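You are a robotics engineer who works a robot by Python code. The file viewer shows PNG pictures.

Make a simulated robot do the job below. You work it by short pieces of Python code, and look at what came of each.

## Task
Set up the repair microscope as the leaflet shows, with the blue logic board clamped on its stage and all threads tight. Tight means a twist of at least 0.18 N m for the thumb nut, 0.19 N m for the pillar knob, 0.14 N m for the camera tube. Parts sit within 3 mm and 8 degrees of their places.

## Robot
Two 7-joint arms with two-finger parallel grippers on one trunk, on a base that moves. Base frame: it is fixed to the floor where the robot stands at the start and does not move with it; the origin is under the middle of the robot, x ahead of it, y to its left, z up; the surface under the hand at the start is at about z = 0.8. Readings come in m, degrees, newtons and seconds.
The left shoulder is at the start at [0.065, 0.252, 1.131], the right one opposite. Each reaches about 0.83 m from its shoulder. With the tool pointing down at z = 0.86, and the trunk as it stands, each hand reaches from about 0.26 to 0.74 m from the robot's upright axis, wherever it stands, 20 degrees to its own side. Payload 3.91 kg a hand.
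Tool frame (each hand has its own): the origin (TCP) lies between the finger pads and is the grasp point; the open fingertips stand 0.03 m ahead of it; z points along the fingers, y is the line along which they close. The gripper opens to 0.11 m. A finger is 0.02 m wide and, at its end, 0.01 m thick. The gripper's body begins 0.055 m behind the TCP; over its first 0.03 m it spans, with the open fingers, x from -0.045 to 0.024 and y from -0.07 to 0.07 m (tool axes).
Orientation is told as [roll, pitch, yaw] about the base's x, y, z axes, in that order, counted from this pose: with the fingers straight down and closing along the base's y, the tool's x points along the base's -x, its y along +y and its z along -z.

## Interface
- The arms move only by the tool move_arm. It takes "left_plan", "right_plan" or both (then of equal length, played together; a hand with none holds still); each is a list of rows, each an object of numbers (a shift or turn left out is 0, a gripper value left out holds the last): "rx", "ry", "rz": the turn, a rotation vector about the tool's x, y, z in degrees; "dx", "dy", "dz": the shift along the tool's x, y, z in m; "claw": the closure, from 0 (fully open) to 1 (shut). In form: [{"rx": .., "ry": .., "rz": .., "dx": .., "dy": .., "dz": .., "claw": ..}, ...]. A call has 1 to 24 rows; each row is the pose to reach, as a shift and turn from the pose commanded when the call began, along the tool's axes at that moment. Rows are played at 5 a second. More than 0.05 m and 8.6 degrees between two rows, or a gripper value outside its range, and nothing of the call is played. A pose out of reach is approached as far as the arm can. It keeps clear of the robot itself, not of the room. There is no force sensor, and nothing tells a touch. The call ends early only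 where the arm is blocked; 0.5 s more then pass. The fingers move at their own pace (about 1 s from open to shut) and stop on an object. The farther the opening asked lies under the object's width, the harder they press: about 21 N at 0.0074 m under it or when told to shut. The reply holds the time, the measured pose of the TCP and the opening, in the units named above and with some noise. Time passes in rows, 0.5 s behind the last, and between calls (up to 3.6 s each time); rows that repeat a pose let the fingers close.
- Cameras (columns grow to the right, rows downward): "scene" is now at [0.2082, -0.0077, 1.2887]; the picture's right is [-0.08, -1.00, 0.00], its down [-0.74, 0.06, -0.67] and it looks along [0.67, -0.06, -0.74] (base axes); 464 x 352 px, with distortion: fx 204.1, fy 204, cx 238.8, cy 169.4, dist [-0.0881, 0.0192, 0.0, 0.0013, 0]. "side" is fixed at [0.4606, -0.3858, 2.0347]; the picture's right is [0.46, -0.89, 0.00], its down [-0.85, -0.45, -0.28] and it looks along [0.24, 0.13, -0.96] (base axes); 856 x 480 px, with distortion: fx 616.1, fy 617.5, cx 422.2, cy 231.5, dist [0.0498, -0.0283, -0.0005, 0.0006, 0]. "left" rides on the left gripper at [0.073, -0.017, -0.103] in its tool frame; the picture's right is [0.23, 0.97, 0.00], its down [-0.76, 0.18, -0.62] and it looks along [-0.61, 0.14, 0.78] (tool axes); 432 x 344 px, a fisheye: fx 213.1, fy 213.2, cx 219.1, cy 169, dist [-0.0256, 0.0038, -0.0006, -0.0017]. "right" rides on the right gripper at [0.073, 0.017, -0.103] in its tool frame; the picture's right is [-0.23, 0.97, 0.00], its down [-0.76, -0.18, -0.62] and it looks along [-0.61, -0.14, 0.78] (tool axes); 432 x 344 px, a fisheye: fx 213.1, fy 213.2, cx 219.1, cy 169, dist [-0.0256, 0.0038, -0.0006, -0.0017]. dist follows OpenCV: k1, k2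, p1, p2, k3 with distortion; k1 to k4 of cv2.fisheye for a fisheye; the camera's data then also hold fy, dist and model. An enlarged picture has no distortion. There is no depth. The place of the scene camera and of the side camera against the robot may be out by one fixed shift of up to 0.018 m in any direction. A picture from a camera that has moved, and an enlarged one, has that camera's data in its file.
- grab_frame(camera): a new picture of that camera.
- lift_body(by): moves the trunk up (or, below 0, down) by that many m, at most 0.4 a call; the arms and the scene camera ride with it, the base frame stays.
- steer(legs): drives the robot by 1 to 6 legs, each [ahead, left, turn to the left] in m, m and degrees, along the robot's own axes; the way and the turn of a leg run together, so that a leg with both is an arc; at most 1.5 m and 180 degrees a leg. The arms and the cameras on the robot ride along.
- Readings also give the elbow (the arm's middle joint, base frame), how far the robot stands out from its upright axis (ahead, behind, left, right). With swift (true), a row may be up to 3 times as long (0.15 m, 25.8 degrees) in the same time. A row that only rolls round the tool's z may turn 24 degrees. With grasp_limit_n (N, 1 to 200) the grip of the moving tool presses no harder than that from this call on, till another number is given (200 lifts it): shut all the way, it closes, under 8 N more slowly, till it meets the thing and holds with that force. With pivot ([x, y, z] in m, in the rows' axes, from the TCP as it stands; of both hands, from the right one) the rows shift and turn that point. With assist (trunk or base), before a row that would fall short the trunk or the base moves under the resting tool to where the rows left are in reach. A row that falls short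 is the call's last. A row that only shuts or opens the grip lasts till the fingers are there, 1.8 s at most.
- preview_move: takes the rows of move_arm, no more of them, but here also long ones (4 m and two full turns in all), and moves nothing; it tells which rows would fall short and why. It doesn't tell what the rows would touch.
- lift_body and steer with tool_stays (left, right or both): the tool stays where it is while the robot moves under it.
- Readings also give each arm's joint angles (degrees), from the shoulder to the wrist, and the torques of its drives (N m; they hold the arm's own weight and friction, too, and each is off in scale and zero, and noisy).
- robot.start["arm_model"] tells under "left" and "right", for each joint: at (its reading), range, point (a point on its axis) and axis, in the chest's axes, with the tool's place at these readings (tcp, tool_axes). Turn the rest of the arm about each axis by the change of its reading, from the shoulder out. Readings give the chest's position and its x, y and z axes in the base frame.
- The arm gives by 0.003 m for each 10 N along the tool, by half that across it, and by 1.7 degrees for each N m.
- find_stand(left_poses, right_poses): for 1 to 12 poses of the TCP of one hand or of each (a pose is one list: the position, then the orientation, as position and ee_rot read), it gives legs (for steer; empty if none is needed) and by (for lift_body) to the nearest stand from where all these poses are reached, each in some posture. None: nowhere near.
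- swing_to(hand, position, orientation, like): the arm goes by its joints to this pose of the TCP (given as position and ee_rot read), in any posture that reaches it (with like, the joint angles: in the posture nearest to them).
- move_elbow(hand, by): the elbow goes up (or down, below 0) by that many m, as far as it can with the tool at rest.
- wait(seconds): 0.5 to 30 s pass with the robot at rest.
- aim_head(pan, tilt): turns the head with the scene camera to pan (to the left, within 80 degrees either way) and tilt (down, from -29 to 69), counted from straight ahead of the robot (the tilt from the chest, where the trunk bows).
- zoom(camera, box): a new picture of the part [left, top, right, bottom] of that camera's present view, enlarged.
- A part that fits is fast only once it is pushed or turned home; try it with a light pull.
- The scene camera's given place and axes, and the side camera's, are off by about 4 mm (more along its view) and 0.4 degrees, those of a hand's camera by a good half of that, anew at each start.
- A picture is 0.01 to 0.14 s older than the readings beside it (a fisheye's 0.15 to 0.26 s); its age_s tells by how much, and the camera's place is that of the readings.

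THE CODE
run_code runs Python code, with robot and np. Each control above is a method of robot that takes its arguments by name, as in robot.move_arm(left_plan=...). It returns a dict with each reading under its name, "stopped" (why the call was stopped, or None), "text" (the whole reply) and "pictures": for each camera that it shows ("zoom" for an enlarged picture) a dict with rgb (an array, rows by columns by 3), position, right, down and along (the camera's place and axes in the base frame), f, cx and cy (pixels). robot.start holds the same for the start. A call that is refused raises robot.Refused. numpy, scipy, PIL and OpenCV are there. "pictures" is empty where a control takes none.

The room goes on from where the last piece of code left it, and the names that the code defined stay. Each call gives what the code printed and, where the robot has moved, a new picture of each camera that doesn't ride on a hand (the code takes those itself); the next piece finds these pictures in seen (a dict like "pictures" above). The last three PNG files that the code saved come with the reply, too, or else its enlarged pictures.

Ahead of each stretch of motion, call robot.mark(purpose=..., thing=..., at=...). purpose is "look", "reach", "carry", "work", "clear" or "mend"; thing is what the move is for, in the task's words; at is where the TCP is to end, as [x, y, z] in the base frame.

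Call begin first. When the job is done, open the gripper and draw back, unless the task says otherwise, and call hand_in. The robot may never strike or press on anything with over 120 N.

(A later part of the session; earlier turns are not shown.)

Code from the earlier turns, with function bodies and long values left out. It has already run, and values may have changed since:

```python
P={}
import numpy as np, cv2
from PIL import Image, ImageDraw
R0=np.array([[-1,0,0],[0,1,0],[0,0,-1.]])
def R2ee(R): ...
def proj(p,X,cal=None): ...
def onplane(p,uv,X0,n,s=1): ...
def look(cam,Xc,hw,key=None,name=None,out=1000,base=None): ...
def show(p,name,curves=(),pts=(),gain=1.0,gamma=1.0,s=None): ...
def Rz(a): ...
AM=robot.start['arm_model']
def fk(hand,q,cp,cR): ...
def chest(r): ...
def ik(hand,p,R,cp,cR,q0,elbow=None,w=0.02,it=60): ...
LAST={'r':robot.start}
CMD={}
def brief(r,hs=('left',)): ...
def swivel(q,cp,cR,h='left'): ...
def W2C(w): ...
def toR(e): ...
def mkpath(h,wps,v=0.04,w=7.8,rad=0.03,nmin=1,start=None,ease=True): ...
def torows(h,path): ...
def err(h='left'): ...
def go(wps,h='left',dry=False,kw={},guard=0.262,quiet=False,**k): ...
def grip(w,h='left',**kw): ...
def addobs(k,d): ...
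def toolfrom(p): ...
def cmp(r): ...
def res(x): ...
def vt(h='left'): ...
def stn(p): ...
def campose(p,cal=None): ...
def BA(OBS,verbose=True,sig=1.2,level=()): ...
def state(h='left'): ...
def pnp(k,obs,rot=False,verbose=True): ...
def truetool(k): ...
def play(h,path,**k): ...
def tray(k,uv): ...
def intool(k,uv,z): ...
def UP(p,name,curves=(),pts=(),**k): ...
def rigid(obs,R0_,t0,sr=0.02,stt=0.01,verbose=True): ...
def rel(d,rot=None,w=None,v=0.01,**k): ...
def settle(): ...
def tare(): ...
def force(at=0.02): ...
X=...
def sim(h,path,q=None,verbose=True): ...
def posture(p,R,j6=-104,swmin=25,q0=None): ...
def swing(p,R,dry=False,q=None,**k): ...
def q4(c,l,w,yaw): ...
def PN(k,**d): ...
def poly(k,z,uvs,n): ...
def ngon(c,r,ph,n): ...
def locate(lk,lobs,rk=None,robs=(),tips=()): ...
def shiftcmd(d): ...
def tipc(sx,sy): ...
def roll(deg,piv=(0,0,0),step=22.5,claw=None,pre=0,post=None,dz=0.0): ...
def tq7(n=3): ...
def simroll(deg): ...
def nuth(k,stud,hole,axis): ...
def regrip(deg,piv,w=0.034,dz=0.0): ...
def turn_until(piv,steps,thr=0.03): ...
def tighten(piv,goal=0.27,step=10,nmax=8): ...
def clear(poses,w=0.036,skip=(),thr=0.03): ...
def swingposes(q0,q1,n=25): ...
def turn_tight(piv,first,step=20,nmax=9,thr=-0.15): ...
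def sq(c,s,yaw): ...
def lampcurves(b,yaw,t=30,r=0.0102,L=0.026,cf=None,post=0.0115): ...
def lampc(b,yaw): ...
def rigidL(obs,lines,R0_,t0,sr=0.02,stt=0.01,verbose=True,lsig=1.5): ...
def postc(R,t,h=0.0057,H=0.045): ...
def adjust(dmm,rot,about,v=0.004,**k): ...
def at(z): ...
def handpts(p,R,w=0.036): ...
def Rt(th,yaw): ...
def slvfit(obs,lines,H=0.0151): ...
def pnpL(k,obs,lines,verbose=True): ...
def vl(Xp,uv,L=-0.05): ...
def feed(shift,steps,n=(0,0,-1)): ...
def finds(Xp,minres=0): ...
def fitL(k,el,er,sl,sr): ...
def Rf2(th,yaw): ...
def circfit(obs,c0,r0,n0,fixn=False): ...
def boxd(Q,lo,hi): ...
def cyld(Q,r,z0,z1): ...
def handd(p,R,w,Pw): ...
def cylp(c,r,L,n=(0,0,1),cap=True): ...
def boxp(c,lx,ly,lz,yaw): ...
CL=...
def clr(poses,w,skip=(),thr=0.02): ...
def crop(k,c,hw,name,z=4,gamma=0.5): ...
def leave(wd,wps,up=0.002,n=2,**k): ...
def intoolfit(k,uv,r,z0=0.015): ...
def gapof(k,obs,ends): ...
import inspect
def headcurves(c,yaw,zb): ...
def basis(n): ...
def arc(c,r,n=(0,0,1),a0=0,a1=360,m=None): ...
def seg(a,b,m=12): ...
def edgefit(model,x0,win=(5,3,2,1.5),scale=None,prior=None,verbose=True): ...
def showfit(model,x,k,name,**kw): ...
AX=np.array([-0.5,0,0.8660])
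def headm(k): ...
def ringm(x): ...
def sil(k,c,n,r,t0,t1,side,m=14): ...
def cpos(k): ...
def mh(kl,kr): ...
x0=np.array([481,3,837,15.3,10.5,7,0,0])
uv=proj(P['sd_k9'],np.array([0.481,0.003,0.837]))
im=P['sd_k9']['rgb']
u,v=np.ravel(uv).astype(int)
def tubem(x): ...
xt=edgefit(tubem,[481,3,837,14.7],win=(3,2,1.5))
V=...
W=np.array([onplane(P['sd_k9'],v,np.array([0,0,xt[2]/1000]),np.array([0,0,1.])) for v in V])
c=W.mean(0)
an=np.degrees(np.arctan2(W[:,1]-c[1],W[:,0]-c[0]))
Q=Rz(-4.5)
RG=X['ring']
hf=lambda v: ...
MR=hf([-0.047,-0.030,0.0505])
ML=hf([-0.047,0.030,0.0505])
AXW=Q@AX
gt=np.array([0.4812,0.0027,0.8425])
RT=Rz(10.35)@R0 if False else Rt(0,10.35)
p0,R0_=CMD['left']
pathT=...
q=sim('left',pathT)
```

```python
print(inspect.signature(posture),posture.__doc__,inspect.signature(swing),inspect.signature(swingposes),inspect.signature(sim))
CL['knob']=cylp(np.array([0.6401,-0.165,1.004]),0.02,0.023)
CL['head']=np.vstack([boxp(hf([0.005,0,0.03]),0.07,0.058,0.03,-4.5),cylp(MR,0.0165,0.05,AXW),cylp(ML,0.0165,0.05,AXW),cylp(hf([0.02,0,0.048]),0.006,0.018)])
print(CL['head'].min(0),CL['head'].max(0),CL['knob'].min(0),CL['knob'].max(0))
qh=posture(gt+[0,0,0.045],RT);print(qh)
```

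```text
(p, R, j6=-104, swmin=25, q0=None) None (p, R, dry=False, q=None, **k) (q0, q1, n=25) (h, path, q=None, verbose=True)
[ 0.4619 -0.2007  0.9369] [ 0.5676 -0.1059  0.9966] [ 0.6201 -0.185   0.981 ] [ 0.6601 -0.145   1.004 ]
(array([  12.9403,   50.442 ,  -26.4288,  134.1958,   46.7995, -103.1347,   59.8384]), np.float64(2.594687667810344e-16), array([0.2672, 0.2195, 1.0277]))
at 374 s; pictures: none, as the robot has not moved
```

```python
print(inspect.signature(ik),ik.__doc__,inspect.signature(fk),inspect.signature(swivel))
print([ (j['range']) for j in AM['left']['joints']] if 'joints' in AM['left'] else AM['left'].keys())
cp_=chest(LAST['r'])
def scan(p,R,q0):
    out=[]
    for j6 in range(-106,-50,6):
        try:
            q,e,el=posture(p,R,j6=j6,q0=q0)
            print(j6,np.round(q,0),round(e,4),np.round(el,3))
        except Exception as ex: print(j6,ex)
scan(gt+[0,0,0.045],RT,None)
print()
scan(gt,RT,None)
```

```text
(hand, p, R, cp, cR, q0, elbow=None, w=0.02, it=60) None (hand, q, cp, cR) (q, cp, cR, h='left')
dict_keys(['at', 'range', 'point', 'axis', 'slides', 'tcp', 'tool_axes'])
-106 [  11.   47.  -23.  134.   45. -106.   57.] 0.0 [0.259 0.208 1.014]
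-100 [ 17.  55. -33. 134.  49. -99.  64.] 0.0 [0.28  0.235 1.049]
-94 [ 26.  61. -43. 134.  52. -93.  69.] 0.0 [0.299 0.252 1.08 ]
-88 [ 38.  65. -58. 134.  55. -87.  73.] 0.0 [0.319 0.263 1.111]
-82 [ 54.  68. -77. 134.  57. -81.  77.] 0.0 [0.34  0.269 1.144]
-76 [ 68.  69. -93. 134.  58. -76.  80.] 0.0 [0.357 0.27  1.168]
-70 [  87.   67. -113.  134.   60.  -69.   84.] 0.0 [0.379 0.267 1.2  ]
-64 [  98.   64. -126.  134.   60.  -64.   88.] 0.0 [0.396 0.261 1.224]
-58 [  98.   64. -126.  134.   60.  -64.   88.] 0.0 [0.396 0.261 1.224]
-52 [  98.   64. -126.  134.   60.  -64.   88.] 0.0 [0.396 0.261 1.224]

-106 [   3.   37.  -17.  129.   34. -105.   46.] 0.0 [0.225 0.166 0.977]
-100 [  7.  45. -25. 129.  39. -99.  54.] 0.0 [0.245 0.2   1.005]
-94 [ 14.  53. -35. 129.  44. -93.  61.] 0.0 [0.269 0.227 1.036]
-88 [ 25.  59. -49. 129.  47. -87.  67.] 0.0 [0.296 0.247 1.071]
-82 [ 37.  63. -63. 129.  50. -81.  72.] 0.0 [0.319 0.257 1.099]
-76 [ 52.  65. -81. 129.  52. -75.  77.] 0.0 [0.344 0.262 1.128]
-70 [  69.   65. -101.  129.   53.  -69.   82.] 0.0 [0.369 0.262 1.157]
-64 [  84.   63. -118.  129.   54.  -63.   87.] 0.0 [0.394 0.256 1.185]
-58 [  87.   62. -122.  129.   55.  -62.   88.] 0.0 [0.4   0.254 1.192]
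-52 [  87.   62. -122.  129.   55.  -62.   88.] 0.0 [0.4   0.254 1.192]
at 374 s; pictures: none, as the robot has not moved
```

```python
p0,R0_=CMD['left']
path1=leave(0.075,[(p0+[0,0,0.025],R0_,0.075),(p0+[0,0,0.06],R0_,0.075),(p0+[-0.003,0.06,0.078],R0_,0.06)],up=0.0025)
q1=sim('left',path1)[0]
print(clr([(a,b) for a,b,c in path1[2:]],0.075))
qh,_,el=posture(gt+[0,0,0.04],RT,j6=-102)
sp=swingposes(q1,qh)
print(type(sp),len(sp),sp[0])
```

```text
sim left rows 6 err 0.0000 elbow ymax 0.210 zmin 1.155 end [0.46  0.21  1.203] q [ 88.  51. -79. 141.  76. -96.  84.] j6 -97..-93 j7 84..91 j2min 38
clr {'head': (7.1, 'finger', 0)}
{'head': (7.1, 'finger', 0)}
<class 'list'> 25 (array([ 0.5257, -0.0976,  1.0497]), array([[-0.9819,  0.0767,  0.1731],
       [ 0.0755,  0.9971, -0.0133],
       [-0.1736, -0.0001, -0.9848]]))
at 374 s; pictures: none, as the robot has not moved
```

```python
for up in (0.075,0.095,0.11):
    path1=leave(0.075,[(p0+[0,0,0.025],R0_,0.075),(p0+[0,0.0,up],R0_,0.06)],up=0.0025)
    q1=sim('left',path1)[0]
    sp=swingposes(q1,qh)
    print(clr(sp,0.06,thr=0.04))
    cp_,cR_=chest(LAST['r'])
    print(np.round([s[0] for s in sp[::3]],3))
print(fk('left',qh,cp_,cR_))
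```

```text
sim left rows 5 err 0.0000 elbow ymax 0.153 zmin 1.155 end [0.507 0.151 1.194] q [ 88.  38. -81. 136.  74. -99.  92.] j6 -99..-93 j7 90..92 j2min 38
clr {'head': (0.0, 'finger', 10), 'arm': (0.0, 'finger', 15), 'tube': (14.1, 'finger', 23)}
{'head': (0.0, 'finger', 10), 'arm': (0.0, 'finger', 15), 'tube': (14.1, 'finger', 23)}
[[ 0.529 -0.158  1.047]
 [ 0.53  -0.156  1.031]
 [ 0.53  -0.149  1.013]
 [ 0.53  -0.137  0.993]
 [ 0.528 -0.118  0.972]
 [ 0.523 -0.094  0.949]
 [ 0.513 -0.066  0.925]
 [ 0.5   -0.033  0.903]
 [ 0.481  0.003  0.883]]
sim left rows 6 err 0.0000 elbow ymax 0.153 zmin 1.155 end [0.51  0.149 1.205] q [  90.   37.  -79.  136.   78. -100.   92.] j6 -100..-93 j7 90..92 j2min 37
clr {'head': (0.0, 'finger', 10), 'arm': (0.0, 'finger', 16), 'tube': (14.8, 'finger', 23)}
{'head': (0.0, 'finger', 10), 'arm': (0.0, 'finger', 16), 'tube': (14.8, 'finger', 23)}
[[ 0.529 -0.158  1.067]
 [ 0.531 -0.156  1.048]
 [ 0.533 -0.149  1.028]
 [ 0.533 -0.137  1.006]
 [ 0.531 -0.118  0.982]
 [ 0.526 -0.094  0.956]
 [ 0.516 -0.066  0.93 ]
 [ 0.501 -0.033  0.905]
 [ 0.481  0.003  0.883]]
sim left rows 6 err 0.0000 elbow ymax 0.153 zmin 1.155 end [0.512 0.148 1.214] q [  92.   37.  -77.  136.   81. -101.   92.] j6 -101..-93 j7 90..92 j2min 37
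clr {'head': (0.0, 'finger', 11), 'arm': (0.0, 'finger', 16), 'tube': (15.3, 'finger', 23)}
{'head': (0.0, 'finger', 11), 'arm': (0.0, 'finger', 16), 'tube': (15.3, 'finger', 23)}
[[ 0.529 -0.158  1.082]
 [ 0.532 -0.156  1.062]
 [ 0.534 -0.149  1.04 ]
 [ 0.535 -0.136  1.015]
 [ 0.534 -0.118  0.989]
 [ 0.528 -0.094  0.962]
 [ 0.518 -0.066  0.933]
 [ 0.502 -0.033  0.907]
 [ 0.481  0.003  0.883]]
(array([0.4812, 0.0027, 0.8825]), array([[-0.9837, -0.1796, -0.    ],
       [-0.1797,  0.9837,  0.0001],
       [ 0.    , -0.0001, -0.9999]]), array([[ 0.2304, -0.0986,  1.2486],
       [ 0.2304, -0.0286,  1.2486],
       [ 0.2341,  0.0499,  1.1869],
       [ 0.2697,  0.2241,  1.0335],
       [ 0.3505,  0.1606,  1.0323],
       [ 0.4812,  0.0027,  1.0724],
       [ 0.4812,  0.0027,  1.0174]]), array([[ 0.0004, -1.    ,  0.0002],
       [ 0.9981,  0.0004,  0.0608],
       [-0.0372, -0.7859,  0.6173],
       [-0.436 , -0.543 , -0.7176],
       [-0.6252,  0.7563, -0.1926],
       [-0.7707, -0.6372,  0.    ],
       [ 0.    , -0.0001,  1.    ]]))
at 374 s; pictures: none, as the robot has not moved
```

```python
for e in ([0.525,-0.05,1.03],[0.53,-0.04,1.02],[0.54,-0.03,1.01]):
    path1=leave(0.075,[(p0+[0,0,0.025],R0_,0.075),(p0+[0.003,0.0,0.07],R0_,0.07),(np.array([0.535,-0.085,1.042]),Rt(6,-2),0.06),(np.array(e),Rt(4,0),0.055)],up=0.0025,rad=0.015)
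    q1=sim('left',path1)[0]
    print(clr([(a,b) for a,b,c in path1[4:]],0.07,thr=0.03),[np.round(a,3).tolist() for a,b,c in path1])
    sp=swingposes(q1,qh)
    clr(sp,0.055,thr=0.04)
    print('elbow max',max(fk('left',q1+(qh-q1)*t,cp_,cR_)[2][3][1] for t in np.linspace(0,1,20)))
```

```text
sim left rows 8 err 0.0000 elbow ymax 0.244 zmin 1.155 end [0.419 0.244 1.202] q [ 85.  60. -79. 139.  79. -93.  78.] j6 -97..-93 j7 78..91 j2min 38
clr {'head': (27.7, 'finger', 0)}
{'head': (27.7, 'finger', 0)} [[0.529, -0.158, 0.974], [0.529, -0.158, 0.974], [0.529, -0.158, 0.991], [0.531, -0.158, 1.026], [0.533, -0.133, 1.042], [0.534, -0.099, 1.042], [0.53, -0.066, 1.035], [0.525, -0.05, 1.03]]
clr {'head': (1.7, 'body', 16), 'arm': (30.2, 'finger', 10), 'tube': (14.5, 'finger', 24)}
elbow max 0.24370535079060002
sim left rows 8 err 0.0000 elbow ymax 0.249 zmin 1.155 end [0.41  0.249 1.2  ] q [ 84.  61. -80. 137.  77. -92.  75.] j6 -97..-92 j7 75..91 j2min 38
clr {'head': (26.8, 'finger', 0)}
{'head': (26.8, 'finger', 0)} [[0.529, -0.158, 0.974], [0.529, -0.158, 0.974], [0.529, -0.158, 0.993], [0.531, -0.157, 1.029], [0.533, -0.127, 1.042], [0.535, -0.091, 1.041], [0.532, -0.056, 1.028], [0.53, -0.04, 1.02]]
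clr {'head': (3.5, 'body', 16), 'arm': (35.7, 'finger', 12), 'tube': (14.5, 'finger', 24)}
elbow max 0.24930179176566897
sim left rows 8 err 0.0000 elbow ymax 0.253 zmin 1.155 end [0.403 0.253 1.199] q [ 83.  62. -81. 135.  76. -90.  72.] j6 -97..-90 j7 72..91 j2min 38
clr {'head': (26.5, 'finger', 0)}
{'head': (26.5, 'finger', 0)} [[0.529, -0.158, 0.974], [0.529, -0.158, 0.974], [0.529, -0.158, 0.994], [0.531, -0.157, 1.033], [0.533, -0.121, 1.042], [0.535, -0.082, 1.039], [0.538, -0.047, 1.02], [0.54, -0.03, 1.01]]
clr {'head': (6.5, 'body', 15), 'tube': (14.5, 'finger', 24)}
elbow max 0.2529087643313634
at 374 s; pictures: none, as the robot has not moved
```

```python
for e in ([0.55,-0.005,0.99],[0.56,0.0,0.98],[0.55,0.0,0.96]):
    path1=leave(0.075,[(p0+[0,0,0.025],R0_,0.075),(p0+[0.003,0.0,0.07],R0_,0.07),(np.array([0.545,-0.07,1.04]),Rt(5,0),0.06),(np.array(e),Rt(0,5),0.055)],up=0.0025,rad=0.02)
    q1=sim('left',path1)[0]
    clr([(a,b) for a,b,c in path1[4:]],0.07,thr=0.03)
    sp=swingposes(q1,qh)
    clr(sp,0.055,thr=0.04)
    print('elbow max',max(fk('left',q1+(qh-q1)*t,cp_,cR_)[2][3][1] for t in np.linspace(0,1,20)))
pd_=mkpath('left',[(gt,RT)],start=(gt+[0,0,0.04],RT),v=0.02)
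qg=sim('left',pd_,q=qh)[0]
HS=hf([0.02,0,0.048])
pr_=mkpath('left',[(gt+[0,0,0.03],RT,None,0.02),(np.array([0.545,0.005,0.95]),Rt(0,25)),(np.array([0.56,-0.03,1.04]),Rt(0,45)),(HS+[0,0.03,0.075],Rt(0,72)),(HS+[0,0,0.046],Rt(0,77.85),None,0.015)],start=(gt,RT))
o=sim('left',pr_,q=qg);print(np.round(o[2][:,1],3))
clr([(a,b) for a,b,c in pr_],0.03,skip=('tube','floor'),thr=0.04)
```

```text
sim left rows 9 err 0.0000 elbow ymax 0.259 zmin 1.155 end [0.392 0.259 1.196] q [ 81.  65. -81. 130.  78. -88.  70.] j6 -97..-88 j7 70..91 j2min 38
clr {'head': (25.2, 'finger', 0)}
clr {'head': (13.8, 'body', 16), 'tube': (13.8, 'finger', 23)}
elbow max 0.2593712586751617
sim left rows 10 err 0.0000 elbow ymax 0.258 zmin 1.155 end [0.393 0.258 1.193] q [ 80.  64. -82. 127.  77. -87.  67.] j6 -97..-87 j7 67..91 j2min 38
clr {'head': (26.3, 'finger', 1)}
clr {'head': (15.1, 'body', 15), 'arm': (37.1, 'body', 14), 'tube': (13.3, 'finger', 23)}
elbow max 0.25824095322697665
sim left rows 10 err 0.0000 elbow ymax 0.260 zmin 1.155 end [0.387 0.26  1.186] q [ 78.  65. -84. 128.  74. -85.  68.] j6 -97..-85 j7 68..91 j2min 38
clr {'head': (25.6, 'finger', 0)}
clr {'head': (12.8, 'body', 14), 'arm': (35.8, 'body', 12), 'tube': (12.8, 'finger', 23)}
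elbow max 0.2597794468355277
sim left rows 4 err 0.0000 elbow ymax 0.223 zmin 1.025 end [0.26  0.218 1.025] q [ 11.  50. -31. 129.  42. -96.  58.] j6 -100..-96 j7 58..60 j2min 50
sim left rows 14 err 0.0000 elbow ymax 0.234 zmin 1.027 end [0.502 0.139 1.149] q [  78.   35.  -71.  127.   79. -105.  165.] j6 -106..-97 j7 59..165 j2min 35
[0.22  0.222 0.214 0.225 0.232 0.234 0.231 0.219 0.202 0.182 0.163 0.153 0.144 0.139]
clr {'head': (18.4, 'finger', 13)}
at 374 s; pictures: none, as the robot has not moved
```

```python
e=[0.56,0.0,0.98]
path1=leave(0.075,[(p0+[0,0,0.025],R0_,0.075),(p0+[0.003,0.0,0.07],R0_,0.07),(np.array([0.545,-0.07,1.04]),Rt(5,0),0.06),(np.array(e),Rt(0,5),0.055)],up=0.0025,rad=0.02)
q1=sim('left',path1)[0]
for j6 in (-102,-94):
    qh,_,el=posture(gt+[0,0,0.04],RT,j6=j6);sp=swingposes(q1,qh)
    for a,b in sp[::3]: print(np.round(a,3),np.round(R2ee(b),0))
    clr(sp,0.055,thr=0.04)
    print('elbow',np.round([fk('left',q1+(qh-q1)*t,cp_,cR_)[2][3][1] for t in np.linspace(0,1,9)],3))
    qg=sim('left',pd_,q=qh)[0];o=sim('left',pr_,q=qg)
```

```text
sim left rows 10 err 0.0000 elbow ymax 0.258 zmin 1.155 end [0.393 0.258 1.193] q [ 80.  64. -82. 127.  77. -87.  67.] j6 -97..-87 j7 67..91 j2min 38
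[0.56 0.   0.98] [-0. -0.  5.]
[ 0.554 -0.009  0.967] [-0. -0.  3.]
[ 0.547 -0.017  0.954] [-1. -1.  2.]
[ 0.539 -0.022  0.941] [-1. -1.  1.]
[ 0.531 -0.025  0.929] [-2. -1.  2.]
[ 0.521 -0.024  0.917] [-2. -1.  3.]
[ 0.51  -0.019  0.906] [-2. -1.  5.]
[ 0.497 -0.01   0.894] [-1. -1.  7.]
[0.481 0.003 0.883] [-0.  0. 10.]
clr {'head': (15.1, 'body', 15), 'arm': (37.1, 'body', 14), 'tube': (13.3, 'finger', 23)}
elbow [0.258 0.254 0.249 0.245 0.241 0.236 0.232 0.228 0.224]
sim left rows 4 err 0.0000 elbow ymax 0.223 zmin 1.025 end [0.26  0.218 1.025] q [ 11.  50. -31. 129.  42. -96.  58.] j6 -100..-96 j7 58..60 j2min 50
sim left rows 14 err 0.0000 elbow ymax 0.234 zmin 1.027 end [0.502 0.139 1.149] q [  78.   35.  -71.  127.   79. -105.  165.] j6 -106..-97 j7 59..165 j2min 35
[0.56 0.   0.98] [-0. -0.  5.]
[ 0.553 -0.005  0.966] [-0.  0.  4.]
[ 0.544 -0.009  0.952] [-1. -0.  4.]
[ 0.536 -0.011  0.939] [-1. -0.  4.]
[ 0.526 -0.012  0.927] [-1. -0.  5.]
[ 0.516 -0.012  0.915] [-1. -0.  6.]
[ 0.505 -0.009  0.903] [-1. -0.  7.]
[ 0.494 -0.004  0.893] [-1. -0.  8.]
[0.481 0.003 0.883] [-0.  0. 10.]
clr {'head': (25.3, 'body', 16), 'tube': (14.4, 'finger', 23)}
elbow [0.258 0.257 0.255 0.253 0.252 0.251 0.249 0.248 0.247]
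sim left rows 4 err 0.0000 elbow ymax 0.246 zmin 1.058 end [0.286 0.24  1.058] q [ 20.  57. -43. 129.  46. -89.  65.] j6 -93..-89 j7 65..67 j2min 57
sim left rows 14 err 0.0000 elbow ymax 0.245 zmin 1.061 end [0.502 0.139 1.149] q [  78.   35.  -71.  127.   79. -105.  165.] j6 -106..-90 j7 65..165 j2min 35
at 374 s; pictures: none, as the robot has not moved
```

```python
qh,_,el=posture(gt+[0,0,0.035],RT,j6=-94)
robot.mark(purpose='reach',thing='camera tube',at=gt.tolist())
r=play('left',path1)
r=swing(gt+[0,0,0.035],RT,q=qh)
settle();state()
p=look('left',np.array([0.4812,0.0027,0.835]),0.035,'l_t2')
def tubel(k):
    def m(x):
        c=x[:3]/1000
        return [(k,arc(c,0.0144,a0=-100,a1=100),0),(k,arc([c[0],c[1],c[2]-x[3]/1000],0.0144,a0=130,a1=230),0),(k,sil(k,c,(0,0,1),0.0144,-0.03,-0.003,1),0),(k,sil(k,c,(0,0,1),0.0144,-0.03,-0.003,-1),0)]
    return m
showfit(tubel('l_t2'),np.array([481.2,2.7,838,36.5]),'l_t2','a.png',gamma=0.7)
p=look('side',RG+[0,0,0.04],0.06,'sd_t2');show(p,'b.png',pts=[MR,ML,HS])
p=look('right',RG+[0,0,0.03],0.07,'r_t2');show(p,'c.png',pts=[MR,ML,HS],gamma=0.8)
```

```text
left t 376.5 pos [0.5607, -0.0013, 0.9821] rot [-0.1, 0.2, 5.1] w 0.0553 
  q [81.2, 64.1, -82.8, 126.7, 77.5, -86.8, 67.4] tq [7.76, 2.17, 7.87, 1.03, 0.39, 0.27, 0.16] elb [0.3934, 0.2563, 1.1939]
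  err mm [ 0.7 -1.3  2.1] deg [-0.12  0.19  0.1 ]
swing q [ 22.  59. -41. 133.  50. -93.  67.] err 0.0000 sw 71 elbow [0.291 0.246 1.068] ymax 0.258
left t 379.4 pos [0.4815, 0.0019, 0.8793] rot [0.2, 0.0, 10.2] w 0.0553 
  q [22.2, 58.7, -40.7, 133.0, 50.2, -93.7, 66.5] tq [4.16, 8.02, 5.52, 4.07, 0.35, 0.17, 0.14] elb [0.2911, 0.248, 1.0681]
  err mm [ 0.3 -0.8  1.8] deg [ 0.2   0.04 -0.15]
cam-cmd [-0.8  0.3 -0.9] [ 0.13 -0.08 -0.07] read-cmd [ 0.2 -0.9  1.7]
at 380 s; pictures: scene, side, a.png, b.png, c.png
```

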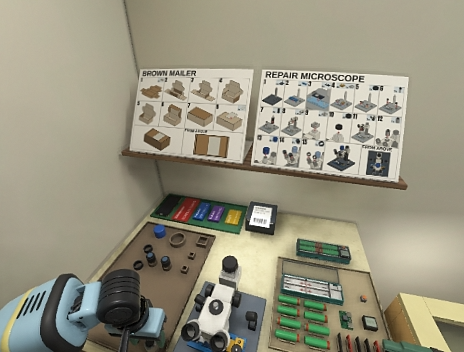

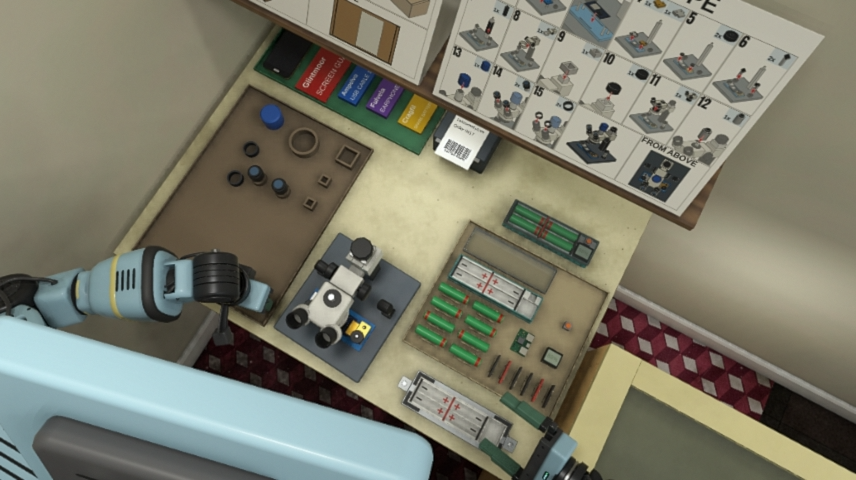

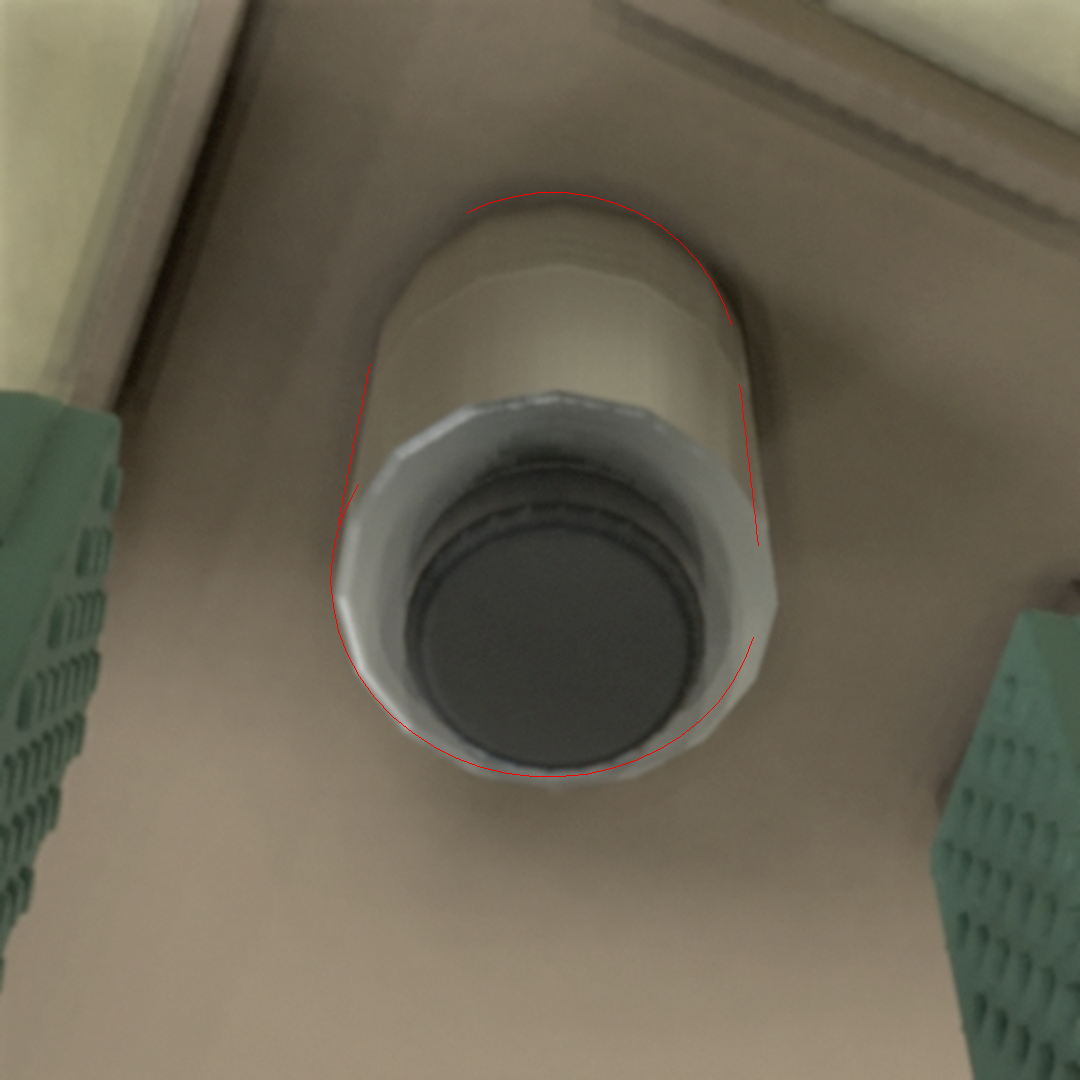

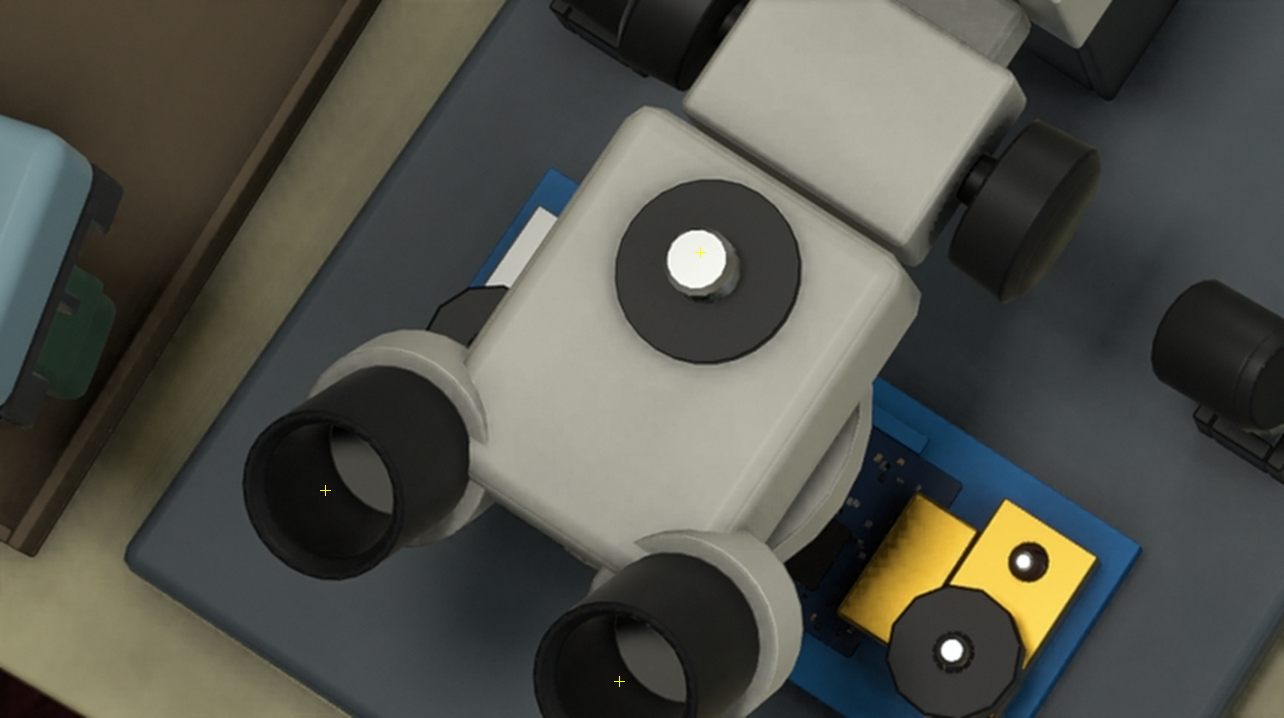

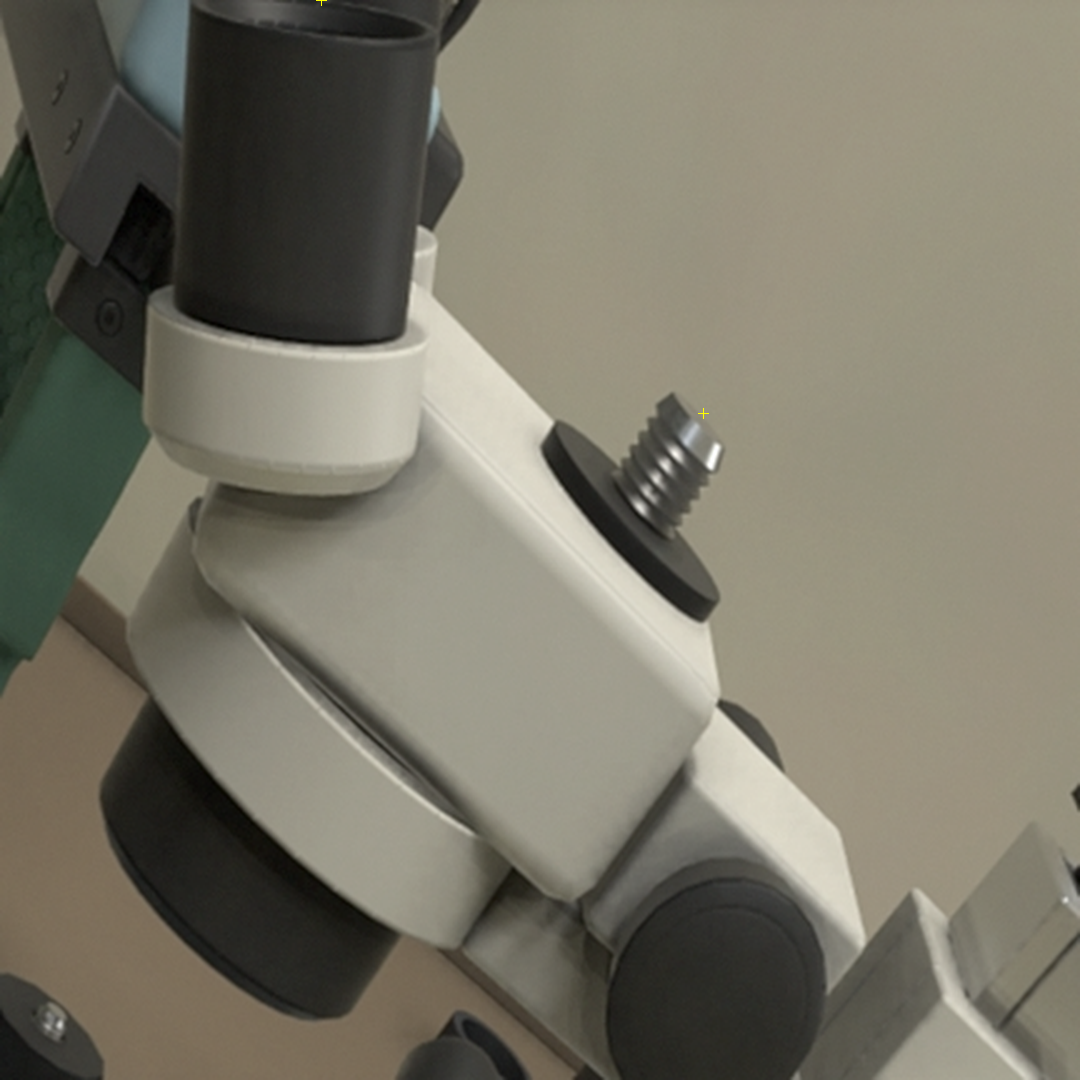

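```python
def tubel(k):
    def m(x):
        c=x[:3]/1000
        return [(k,arc(c,0.0145),0),(k,arc([c[0],c[1],c[2]-x[3]/1000],0.0145,a0=110,a1=230),0)]
    return m
xt2=edgefit(tubel('l_t2'),[481.8,3.4,838,36.5],prior=[3,3,1.5,1.5],win=(4,3,2))
showfit(tubel('l_t2'),xt2,'l_t2','a.png',gamma=0.7)
p=look('side',RG+[-0.012,0,0.04],0.062,'sd_t3')
def headw(x):
    o=x[:3]/1000;Q=Rz(x[3]);f=lambda v:o+Q@np.array(v);dr=x[9:12]/1000
    mx,mz,zd,rd,rs=x[4:9]/1000
    return [('sd_t3',arc(f([mx,s*0.030,mz]),0.0149,Q@AX,a0=70,a1=290),0) for s in (-1,1)]+[('sd_t3',arc(f([0,0,zd]),rd,(0,0,1),30,200),0),('sd_t3',arc(f([0,0,0]),rs),0),
      ('r_t2',arc(RG+dr-[0,0,0.016],0.03285,a0=200,a1=310),0),('r_t2',sil('r_t2',RG+dr,(0,0,1),0.03285,-0.015,-0.002,-1,8),0),
      ('r_t2',arc(f([0,0,zd])+dr,rd,(0,0,1),-30,170),0),('r_t2',arc(f([0,0,zd-0.003])+dr,rd,(0,0,1),180,330),0)]
x0=np.array([544.5,-157.5,985,-4.5,-67.7,2.7,-14,16.3,5.2,0,0,-1.5])
xw=edgefit(headw,x0,prior=[3,3,3,2,1,1,1,.5,.5,3,1,3],win=(5,3,2,1.5))
showfit(headw,xw,'sd_t3','b.png');showfit(headw,xw,'r_t2','c.png')
```

```text
fit [480.72   3.25 839.44  33.46] rms 0.62 used ['46/51', '17/17']
fit [ 544.33 -156.74  983.14   -4.61  -67.02    1.66  -12.34   15.96    5.02    1.32    0.28   -1.93] rms 0.38 used ['31/31', '31/31', '24/24', '51/51', '13/15', '7/8', '15/28', '17/21']
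at 380 s; pictures: a.png, b.png, c.png
```

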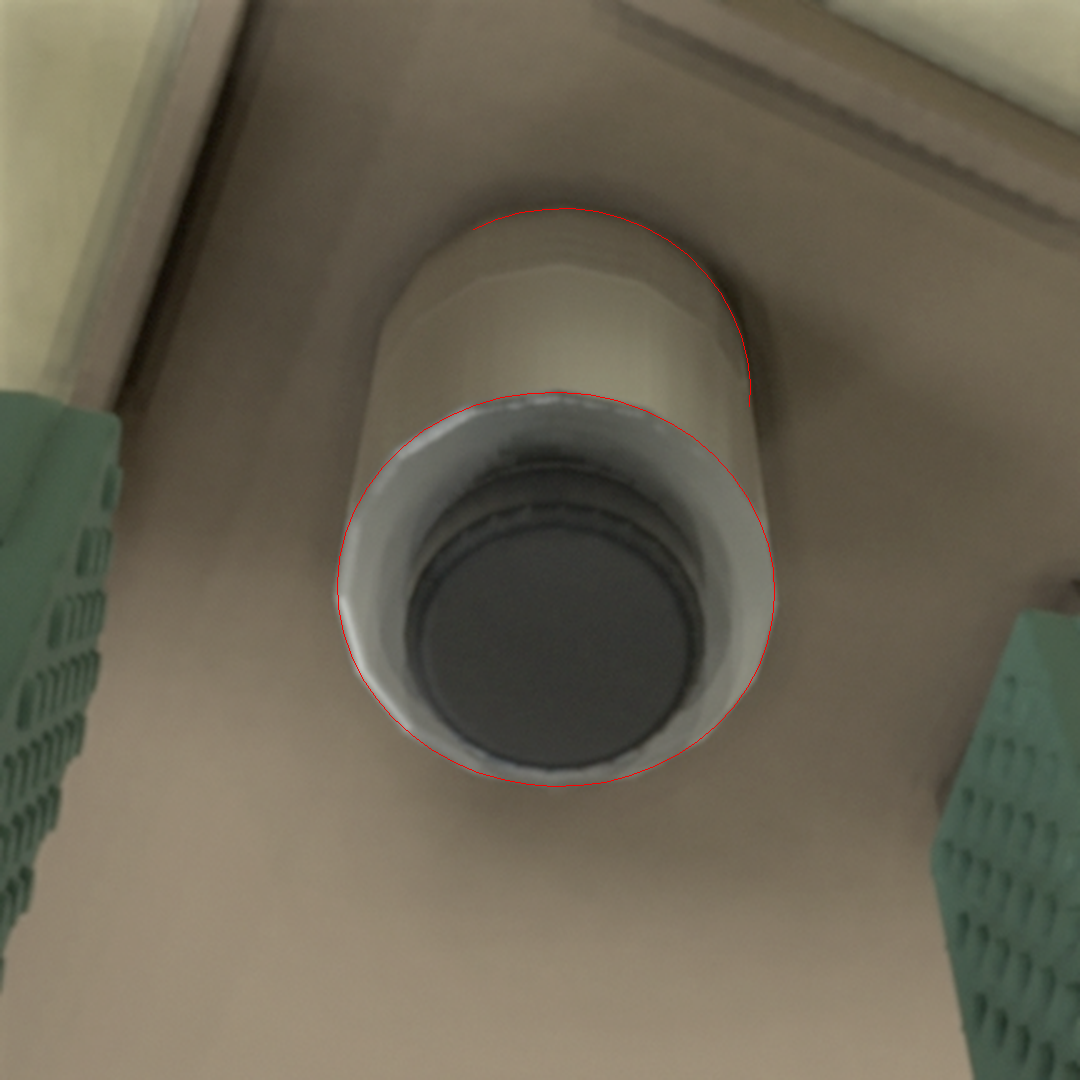

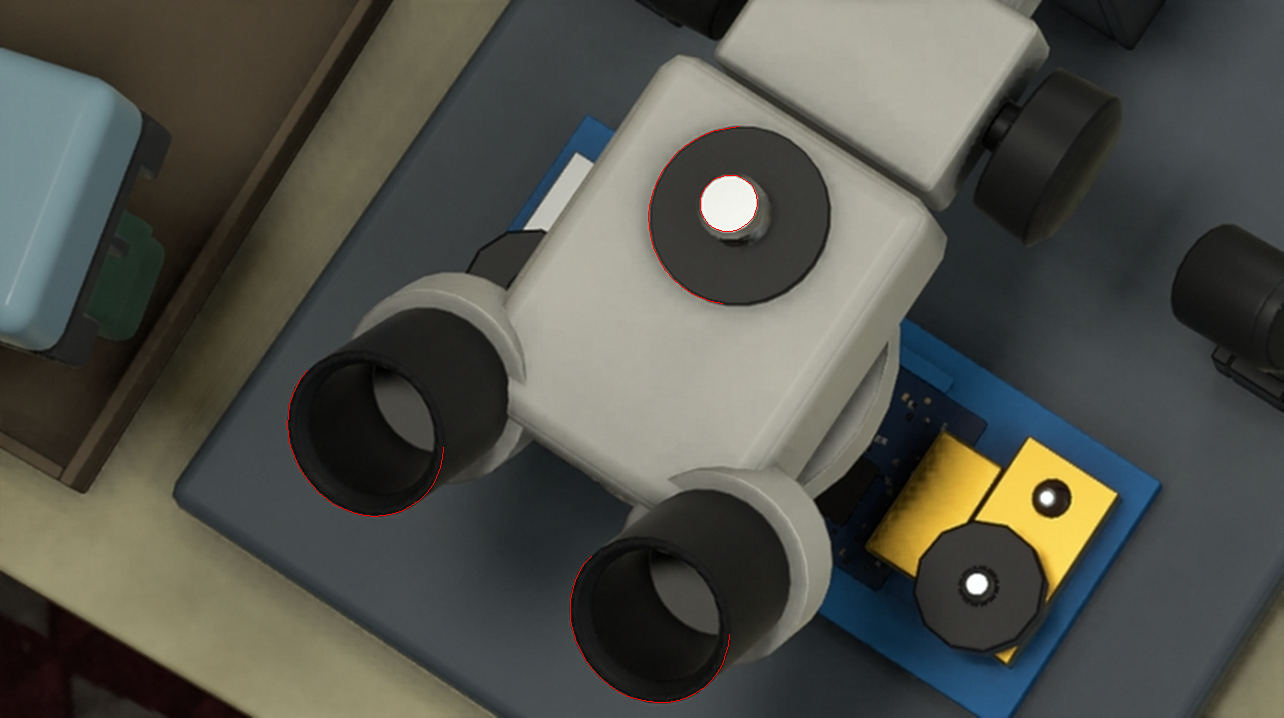

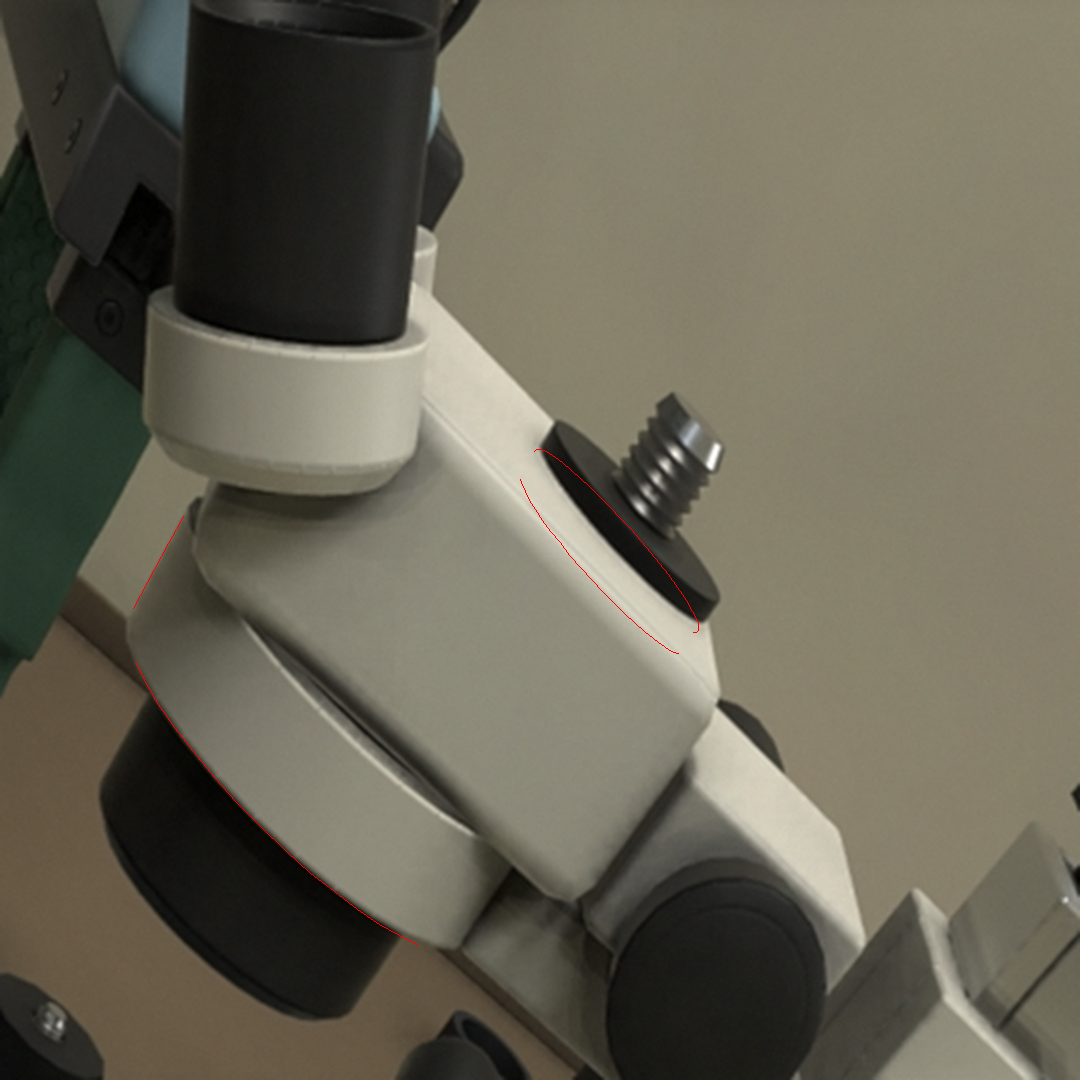

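```python
gt=np.array([0.4822,0.0033,0.8425])
robot.mark(purpose='reach',thing='camera tube',at=gt.tolist())
r=go([(gt+[0,0,0.015],RT,0.046),(gt,RT,0.039,0.01)],v=0.018)
r=grip(0)
settle();state()
p=look('left',np.array([0.482,0.003,0.83]),0.035,'l_t4')
def tubel(k):
    def m(x):
        c=x[:3]/1000
        return [(k,arc(c,0.0146,a0=125,a1=245),0),(k,arc(c,0.0146,a0=-55,a1=65),0),(k,arc([c[0],c[1],c[2]-x[3]/1000],0.0146,a0=130,a1=230),0)]
    return m
xt3=edgefit(tubel('l_t4'),[481.8,3.4,838,35],prior=[3,3,1.5,1.5],win=(6,4,3,2))
showfit(tubel('l_t4'),xt3,'l_t4','a.png',gamma=0.7)
x0=np.array([544.8,-157.5,986.7,-4.6,-67.0,1.7,-12.4,16,5.0,1.3,0.3,-1.9])
xw=edgefit(headw,x0,prior=[3,3,3,2,1,1,1,.5,.5,3,1,3],win=(3,2,1.5))
showfit(headw,xw,'r_t2','c.png',pts=[(xw[:3]+xw[9:12])/1000])
```

```text
left t 381.3 pos [0.4803, 0.0014, 0.8441] rot [0.1, 0.0, 10.2] w 0.0396 
  q [19.9, 57.0, -42.9, 128.8, 45.9, -89.6, 64.7] tq [2.92, 8.77, 5.5, 4.2, 0.31, 0.26, 0.1] elb [0.2822, 0.2385, 1.0583]
  err mm [-1.9 -1.9  1.6] deg [ 0.1   0.02 -0.15]
left t 381.8 pos [0.4802, 0.0013, 0.8441] rot [0.1, 0.0, 10.2] w 0.0287 
  q [19.9, 57.1, -42.9, 128.8, 46.0, -89.6, 64.7] tq [3.38, 8.17, 5.47, 4.23, 0.24, 0.14, 0.12] elb [0.2822, 0.2385, 1.0583]
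  err mm [-2.  -2.   1.6] deg [ 0.1   0.02 -0.15]
cam-cmd [-2.4 -1.4  0.2] [ 0.02 -0.08 -0.08] read-cmd [-2.  -2.   1.6]
fit [481.46   2.15 837.75  34.08] rms 0.61 used ['12/17', '14/17', '14/14']
fit [ 544.01 -157.48  986.62   -4.67  -66.73    1.23  -11.55   15.78    5.      1.37    0.11   -1.88] rms 0.37 used ['31/31', '31/31', '24/24', '51/51', '13/15', '7/8', '26/28', '21/21']
at 382 s; pictures: scene, side, a.png, c.png
```

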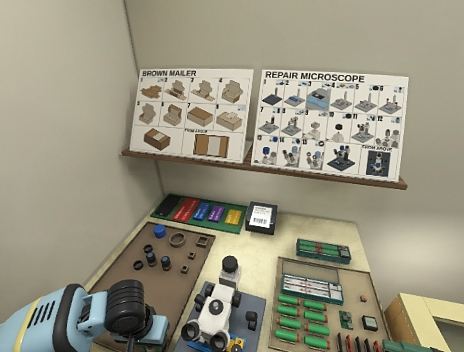

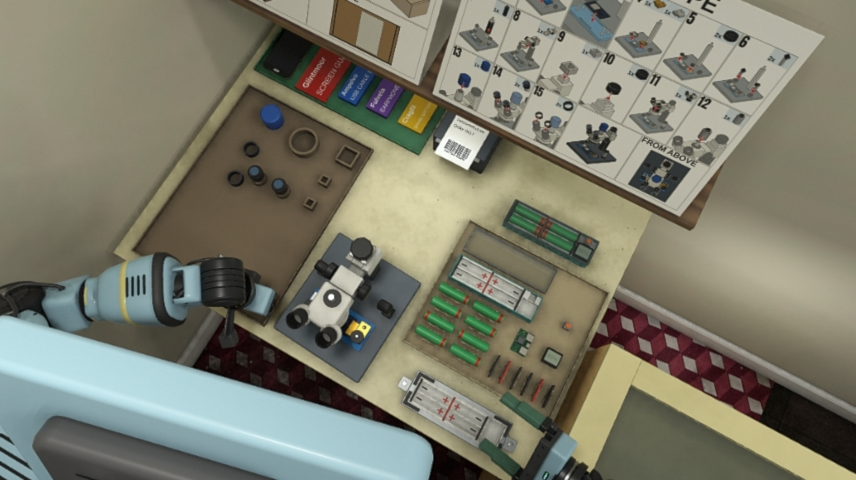

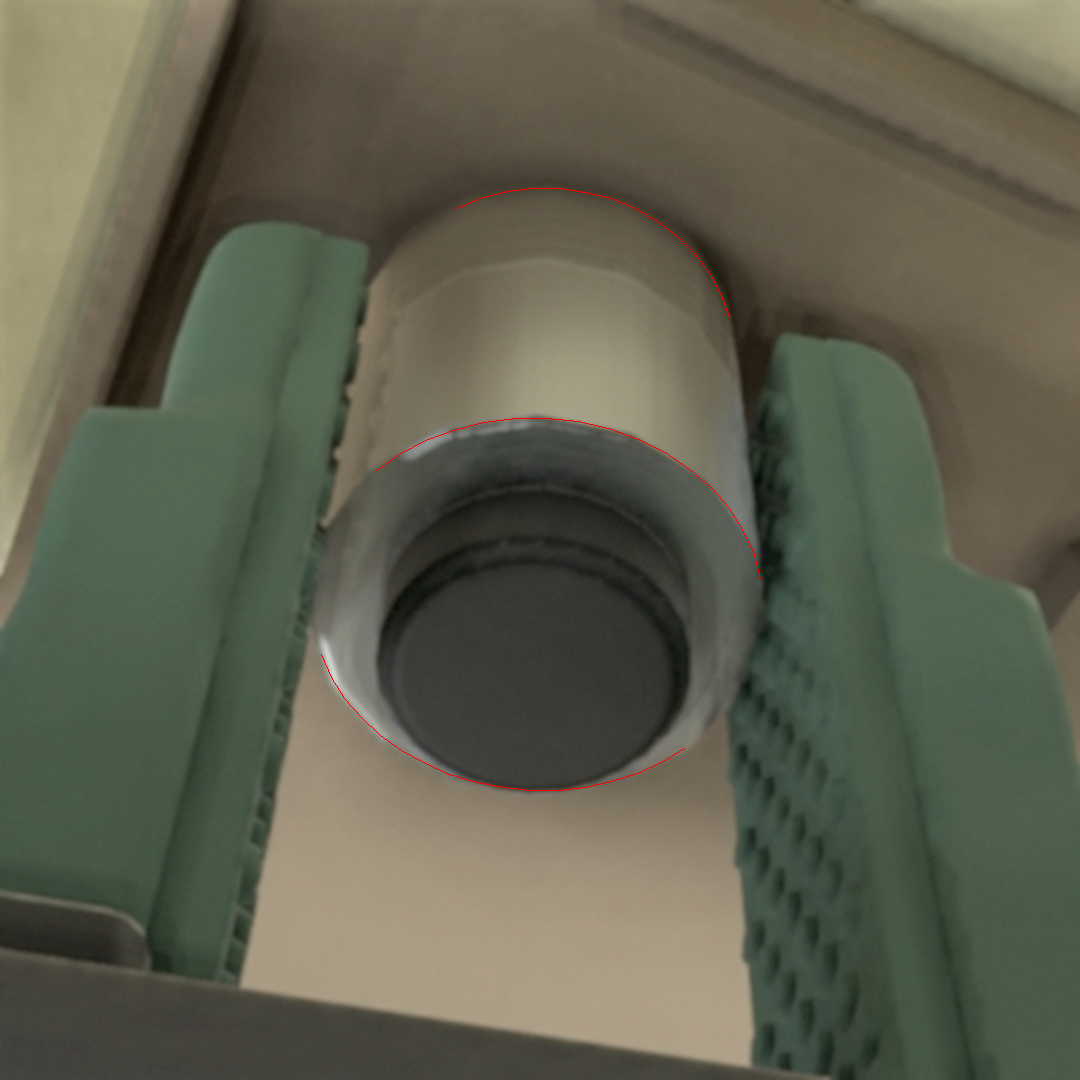

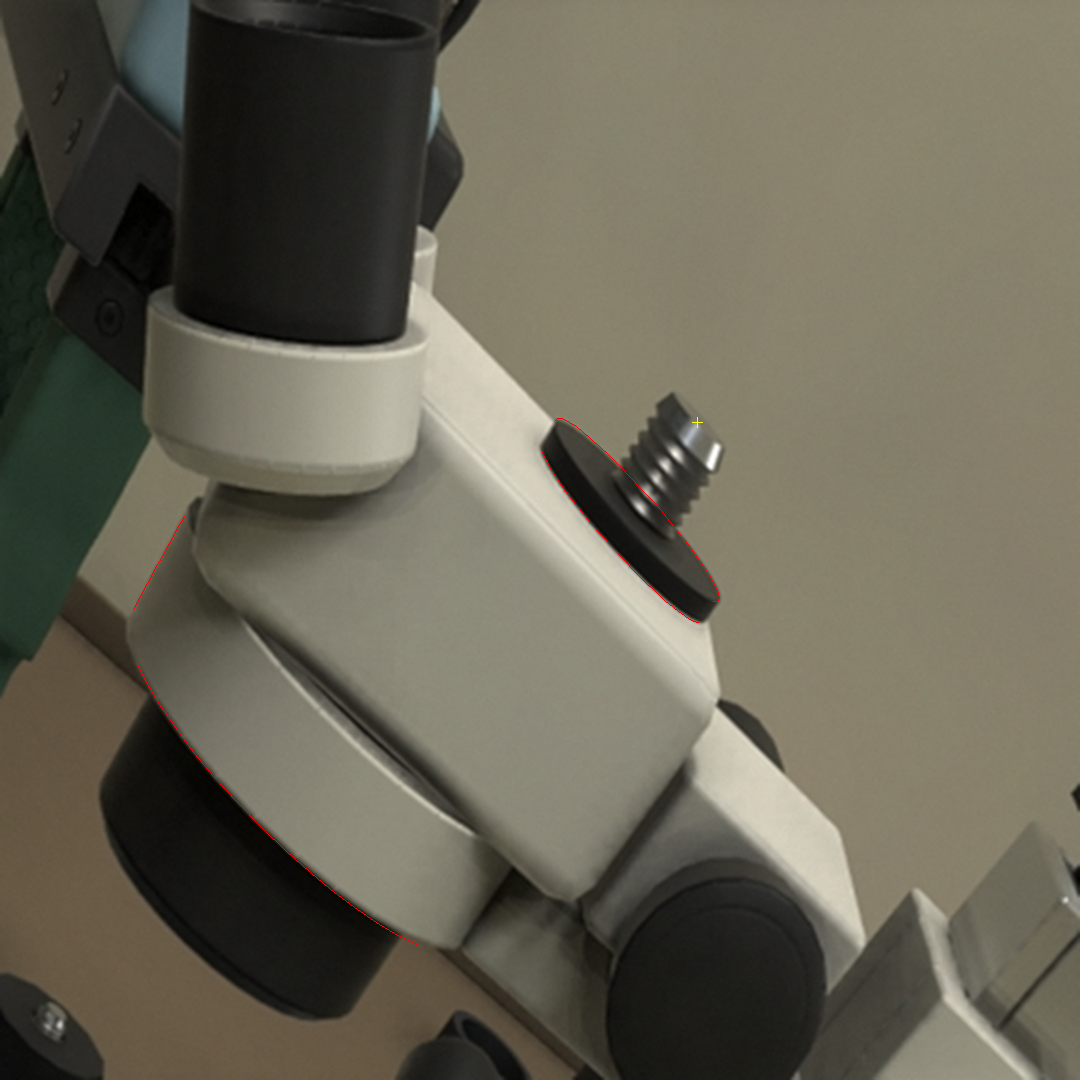

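```python
HS=X['hs']=np.array([0.5440,-0.1575,0.9866]);HYAW=-4.67
TT=np.array([-0.002,0,0.0055]);TB=TT+[0,0,0.035]
R2=Rt(0,79)
tg=HS+[0,0,0.004]-R2@TB
pr_=mkpath('left',[(gt+[0,0,0.03],RT,None,0.02),(np.array([0.545,0.005,0.95]),Rt(0,25)),(np.array([0.56,-0.035,1.045]),Rt(0,45)),(tg+[0,0.03,0.035],Rt(0,72)),(tg+[0,0,0.018],R2,None,0.025),(tg,R2,None,0.012)])
o=sim('left',pr_);print([np.round(a,3).tolist() for a,b,c in pr_])
clr([(a,b) for a,b,c in pr_],0.03,skip=('tube','floor'),thr=0.04)
robot.mark(purpose='carry',thing='camera tube',at=(tg-[0,0,0.011]).tolist())
r=play('left',pr_)
settle();state()
p=look('left',HS+[0,0,0.008],0.04,'l_t5');show(p,'a.png',gamma=0.7,curves=[arc(HS-[0,0,0.0116],0.0158)])
p=look('right',HS+[0,0,0.008],0.035,'r_t5');show(p,'b.png',gamma=0.7,curves=[arc(HS-[0,0,0.0116],0.0158)])
```

```text
sim left rows 14 err 0.0000 elbow ymax 0.243 zmin 1.061 end [0.501 0.138 1.152] q [  79.   35.  -72.  127.   79. -104.  167.] j6 -106..-90 j7 65..167 j2min 35
[[0.482, 0.003, 0.852], [0.485, 0.003, 0.872], [0.507, 0.004, 0.903], [0.531, 0.004, 0.934], [0.547, -0.003, 0.968], [0.553, -0.018, 1.003], [0.558, -0.035, 1.036], [0.556, -0.058, 1.05], [0.551, -0.084, 1.056], [0.547, -0.111, 1.062], [0.544, -0.136, 1.061], [0.544, -0.157, 1.049], [0.544, -0.159, 1.037], [0.544, -0.159, 1.031]]
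clr {'head': (17.0, 'finger', 13)}
left t 385.5 pos [0.5421, -0.1594, 1.0307] rot [-0.1, -0.3, 78.9] w 0.0286 
  q [84.6, 36.2, -78.3, 127.2, 81.0, -99.7, 167.8] tq [10.95, 0.66, 7.74, 0.8, 0.25, 0.27, 0.06] elb [0.5079, 0.1437, 1.1771]
  err mm [-1.52  0.06 -0.4 ] deg [ 0.28 -0.16 -0.1 ]
cam-cmd [-2.1  0.8 -0.3] [ 0.38 -0.14 -0.1 ] read-cmd [-1.5  0.2 -0.2]
at 386 s; pictures: scene, side, a.png, b.png
```

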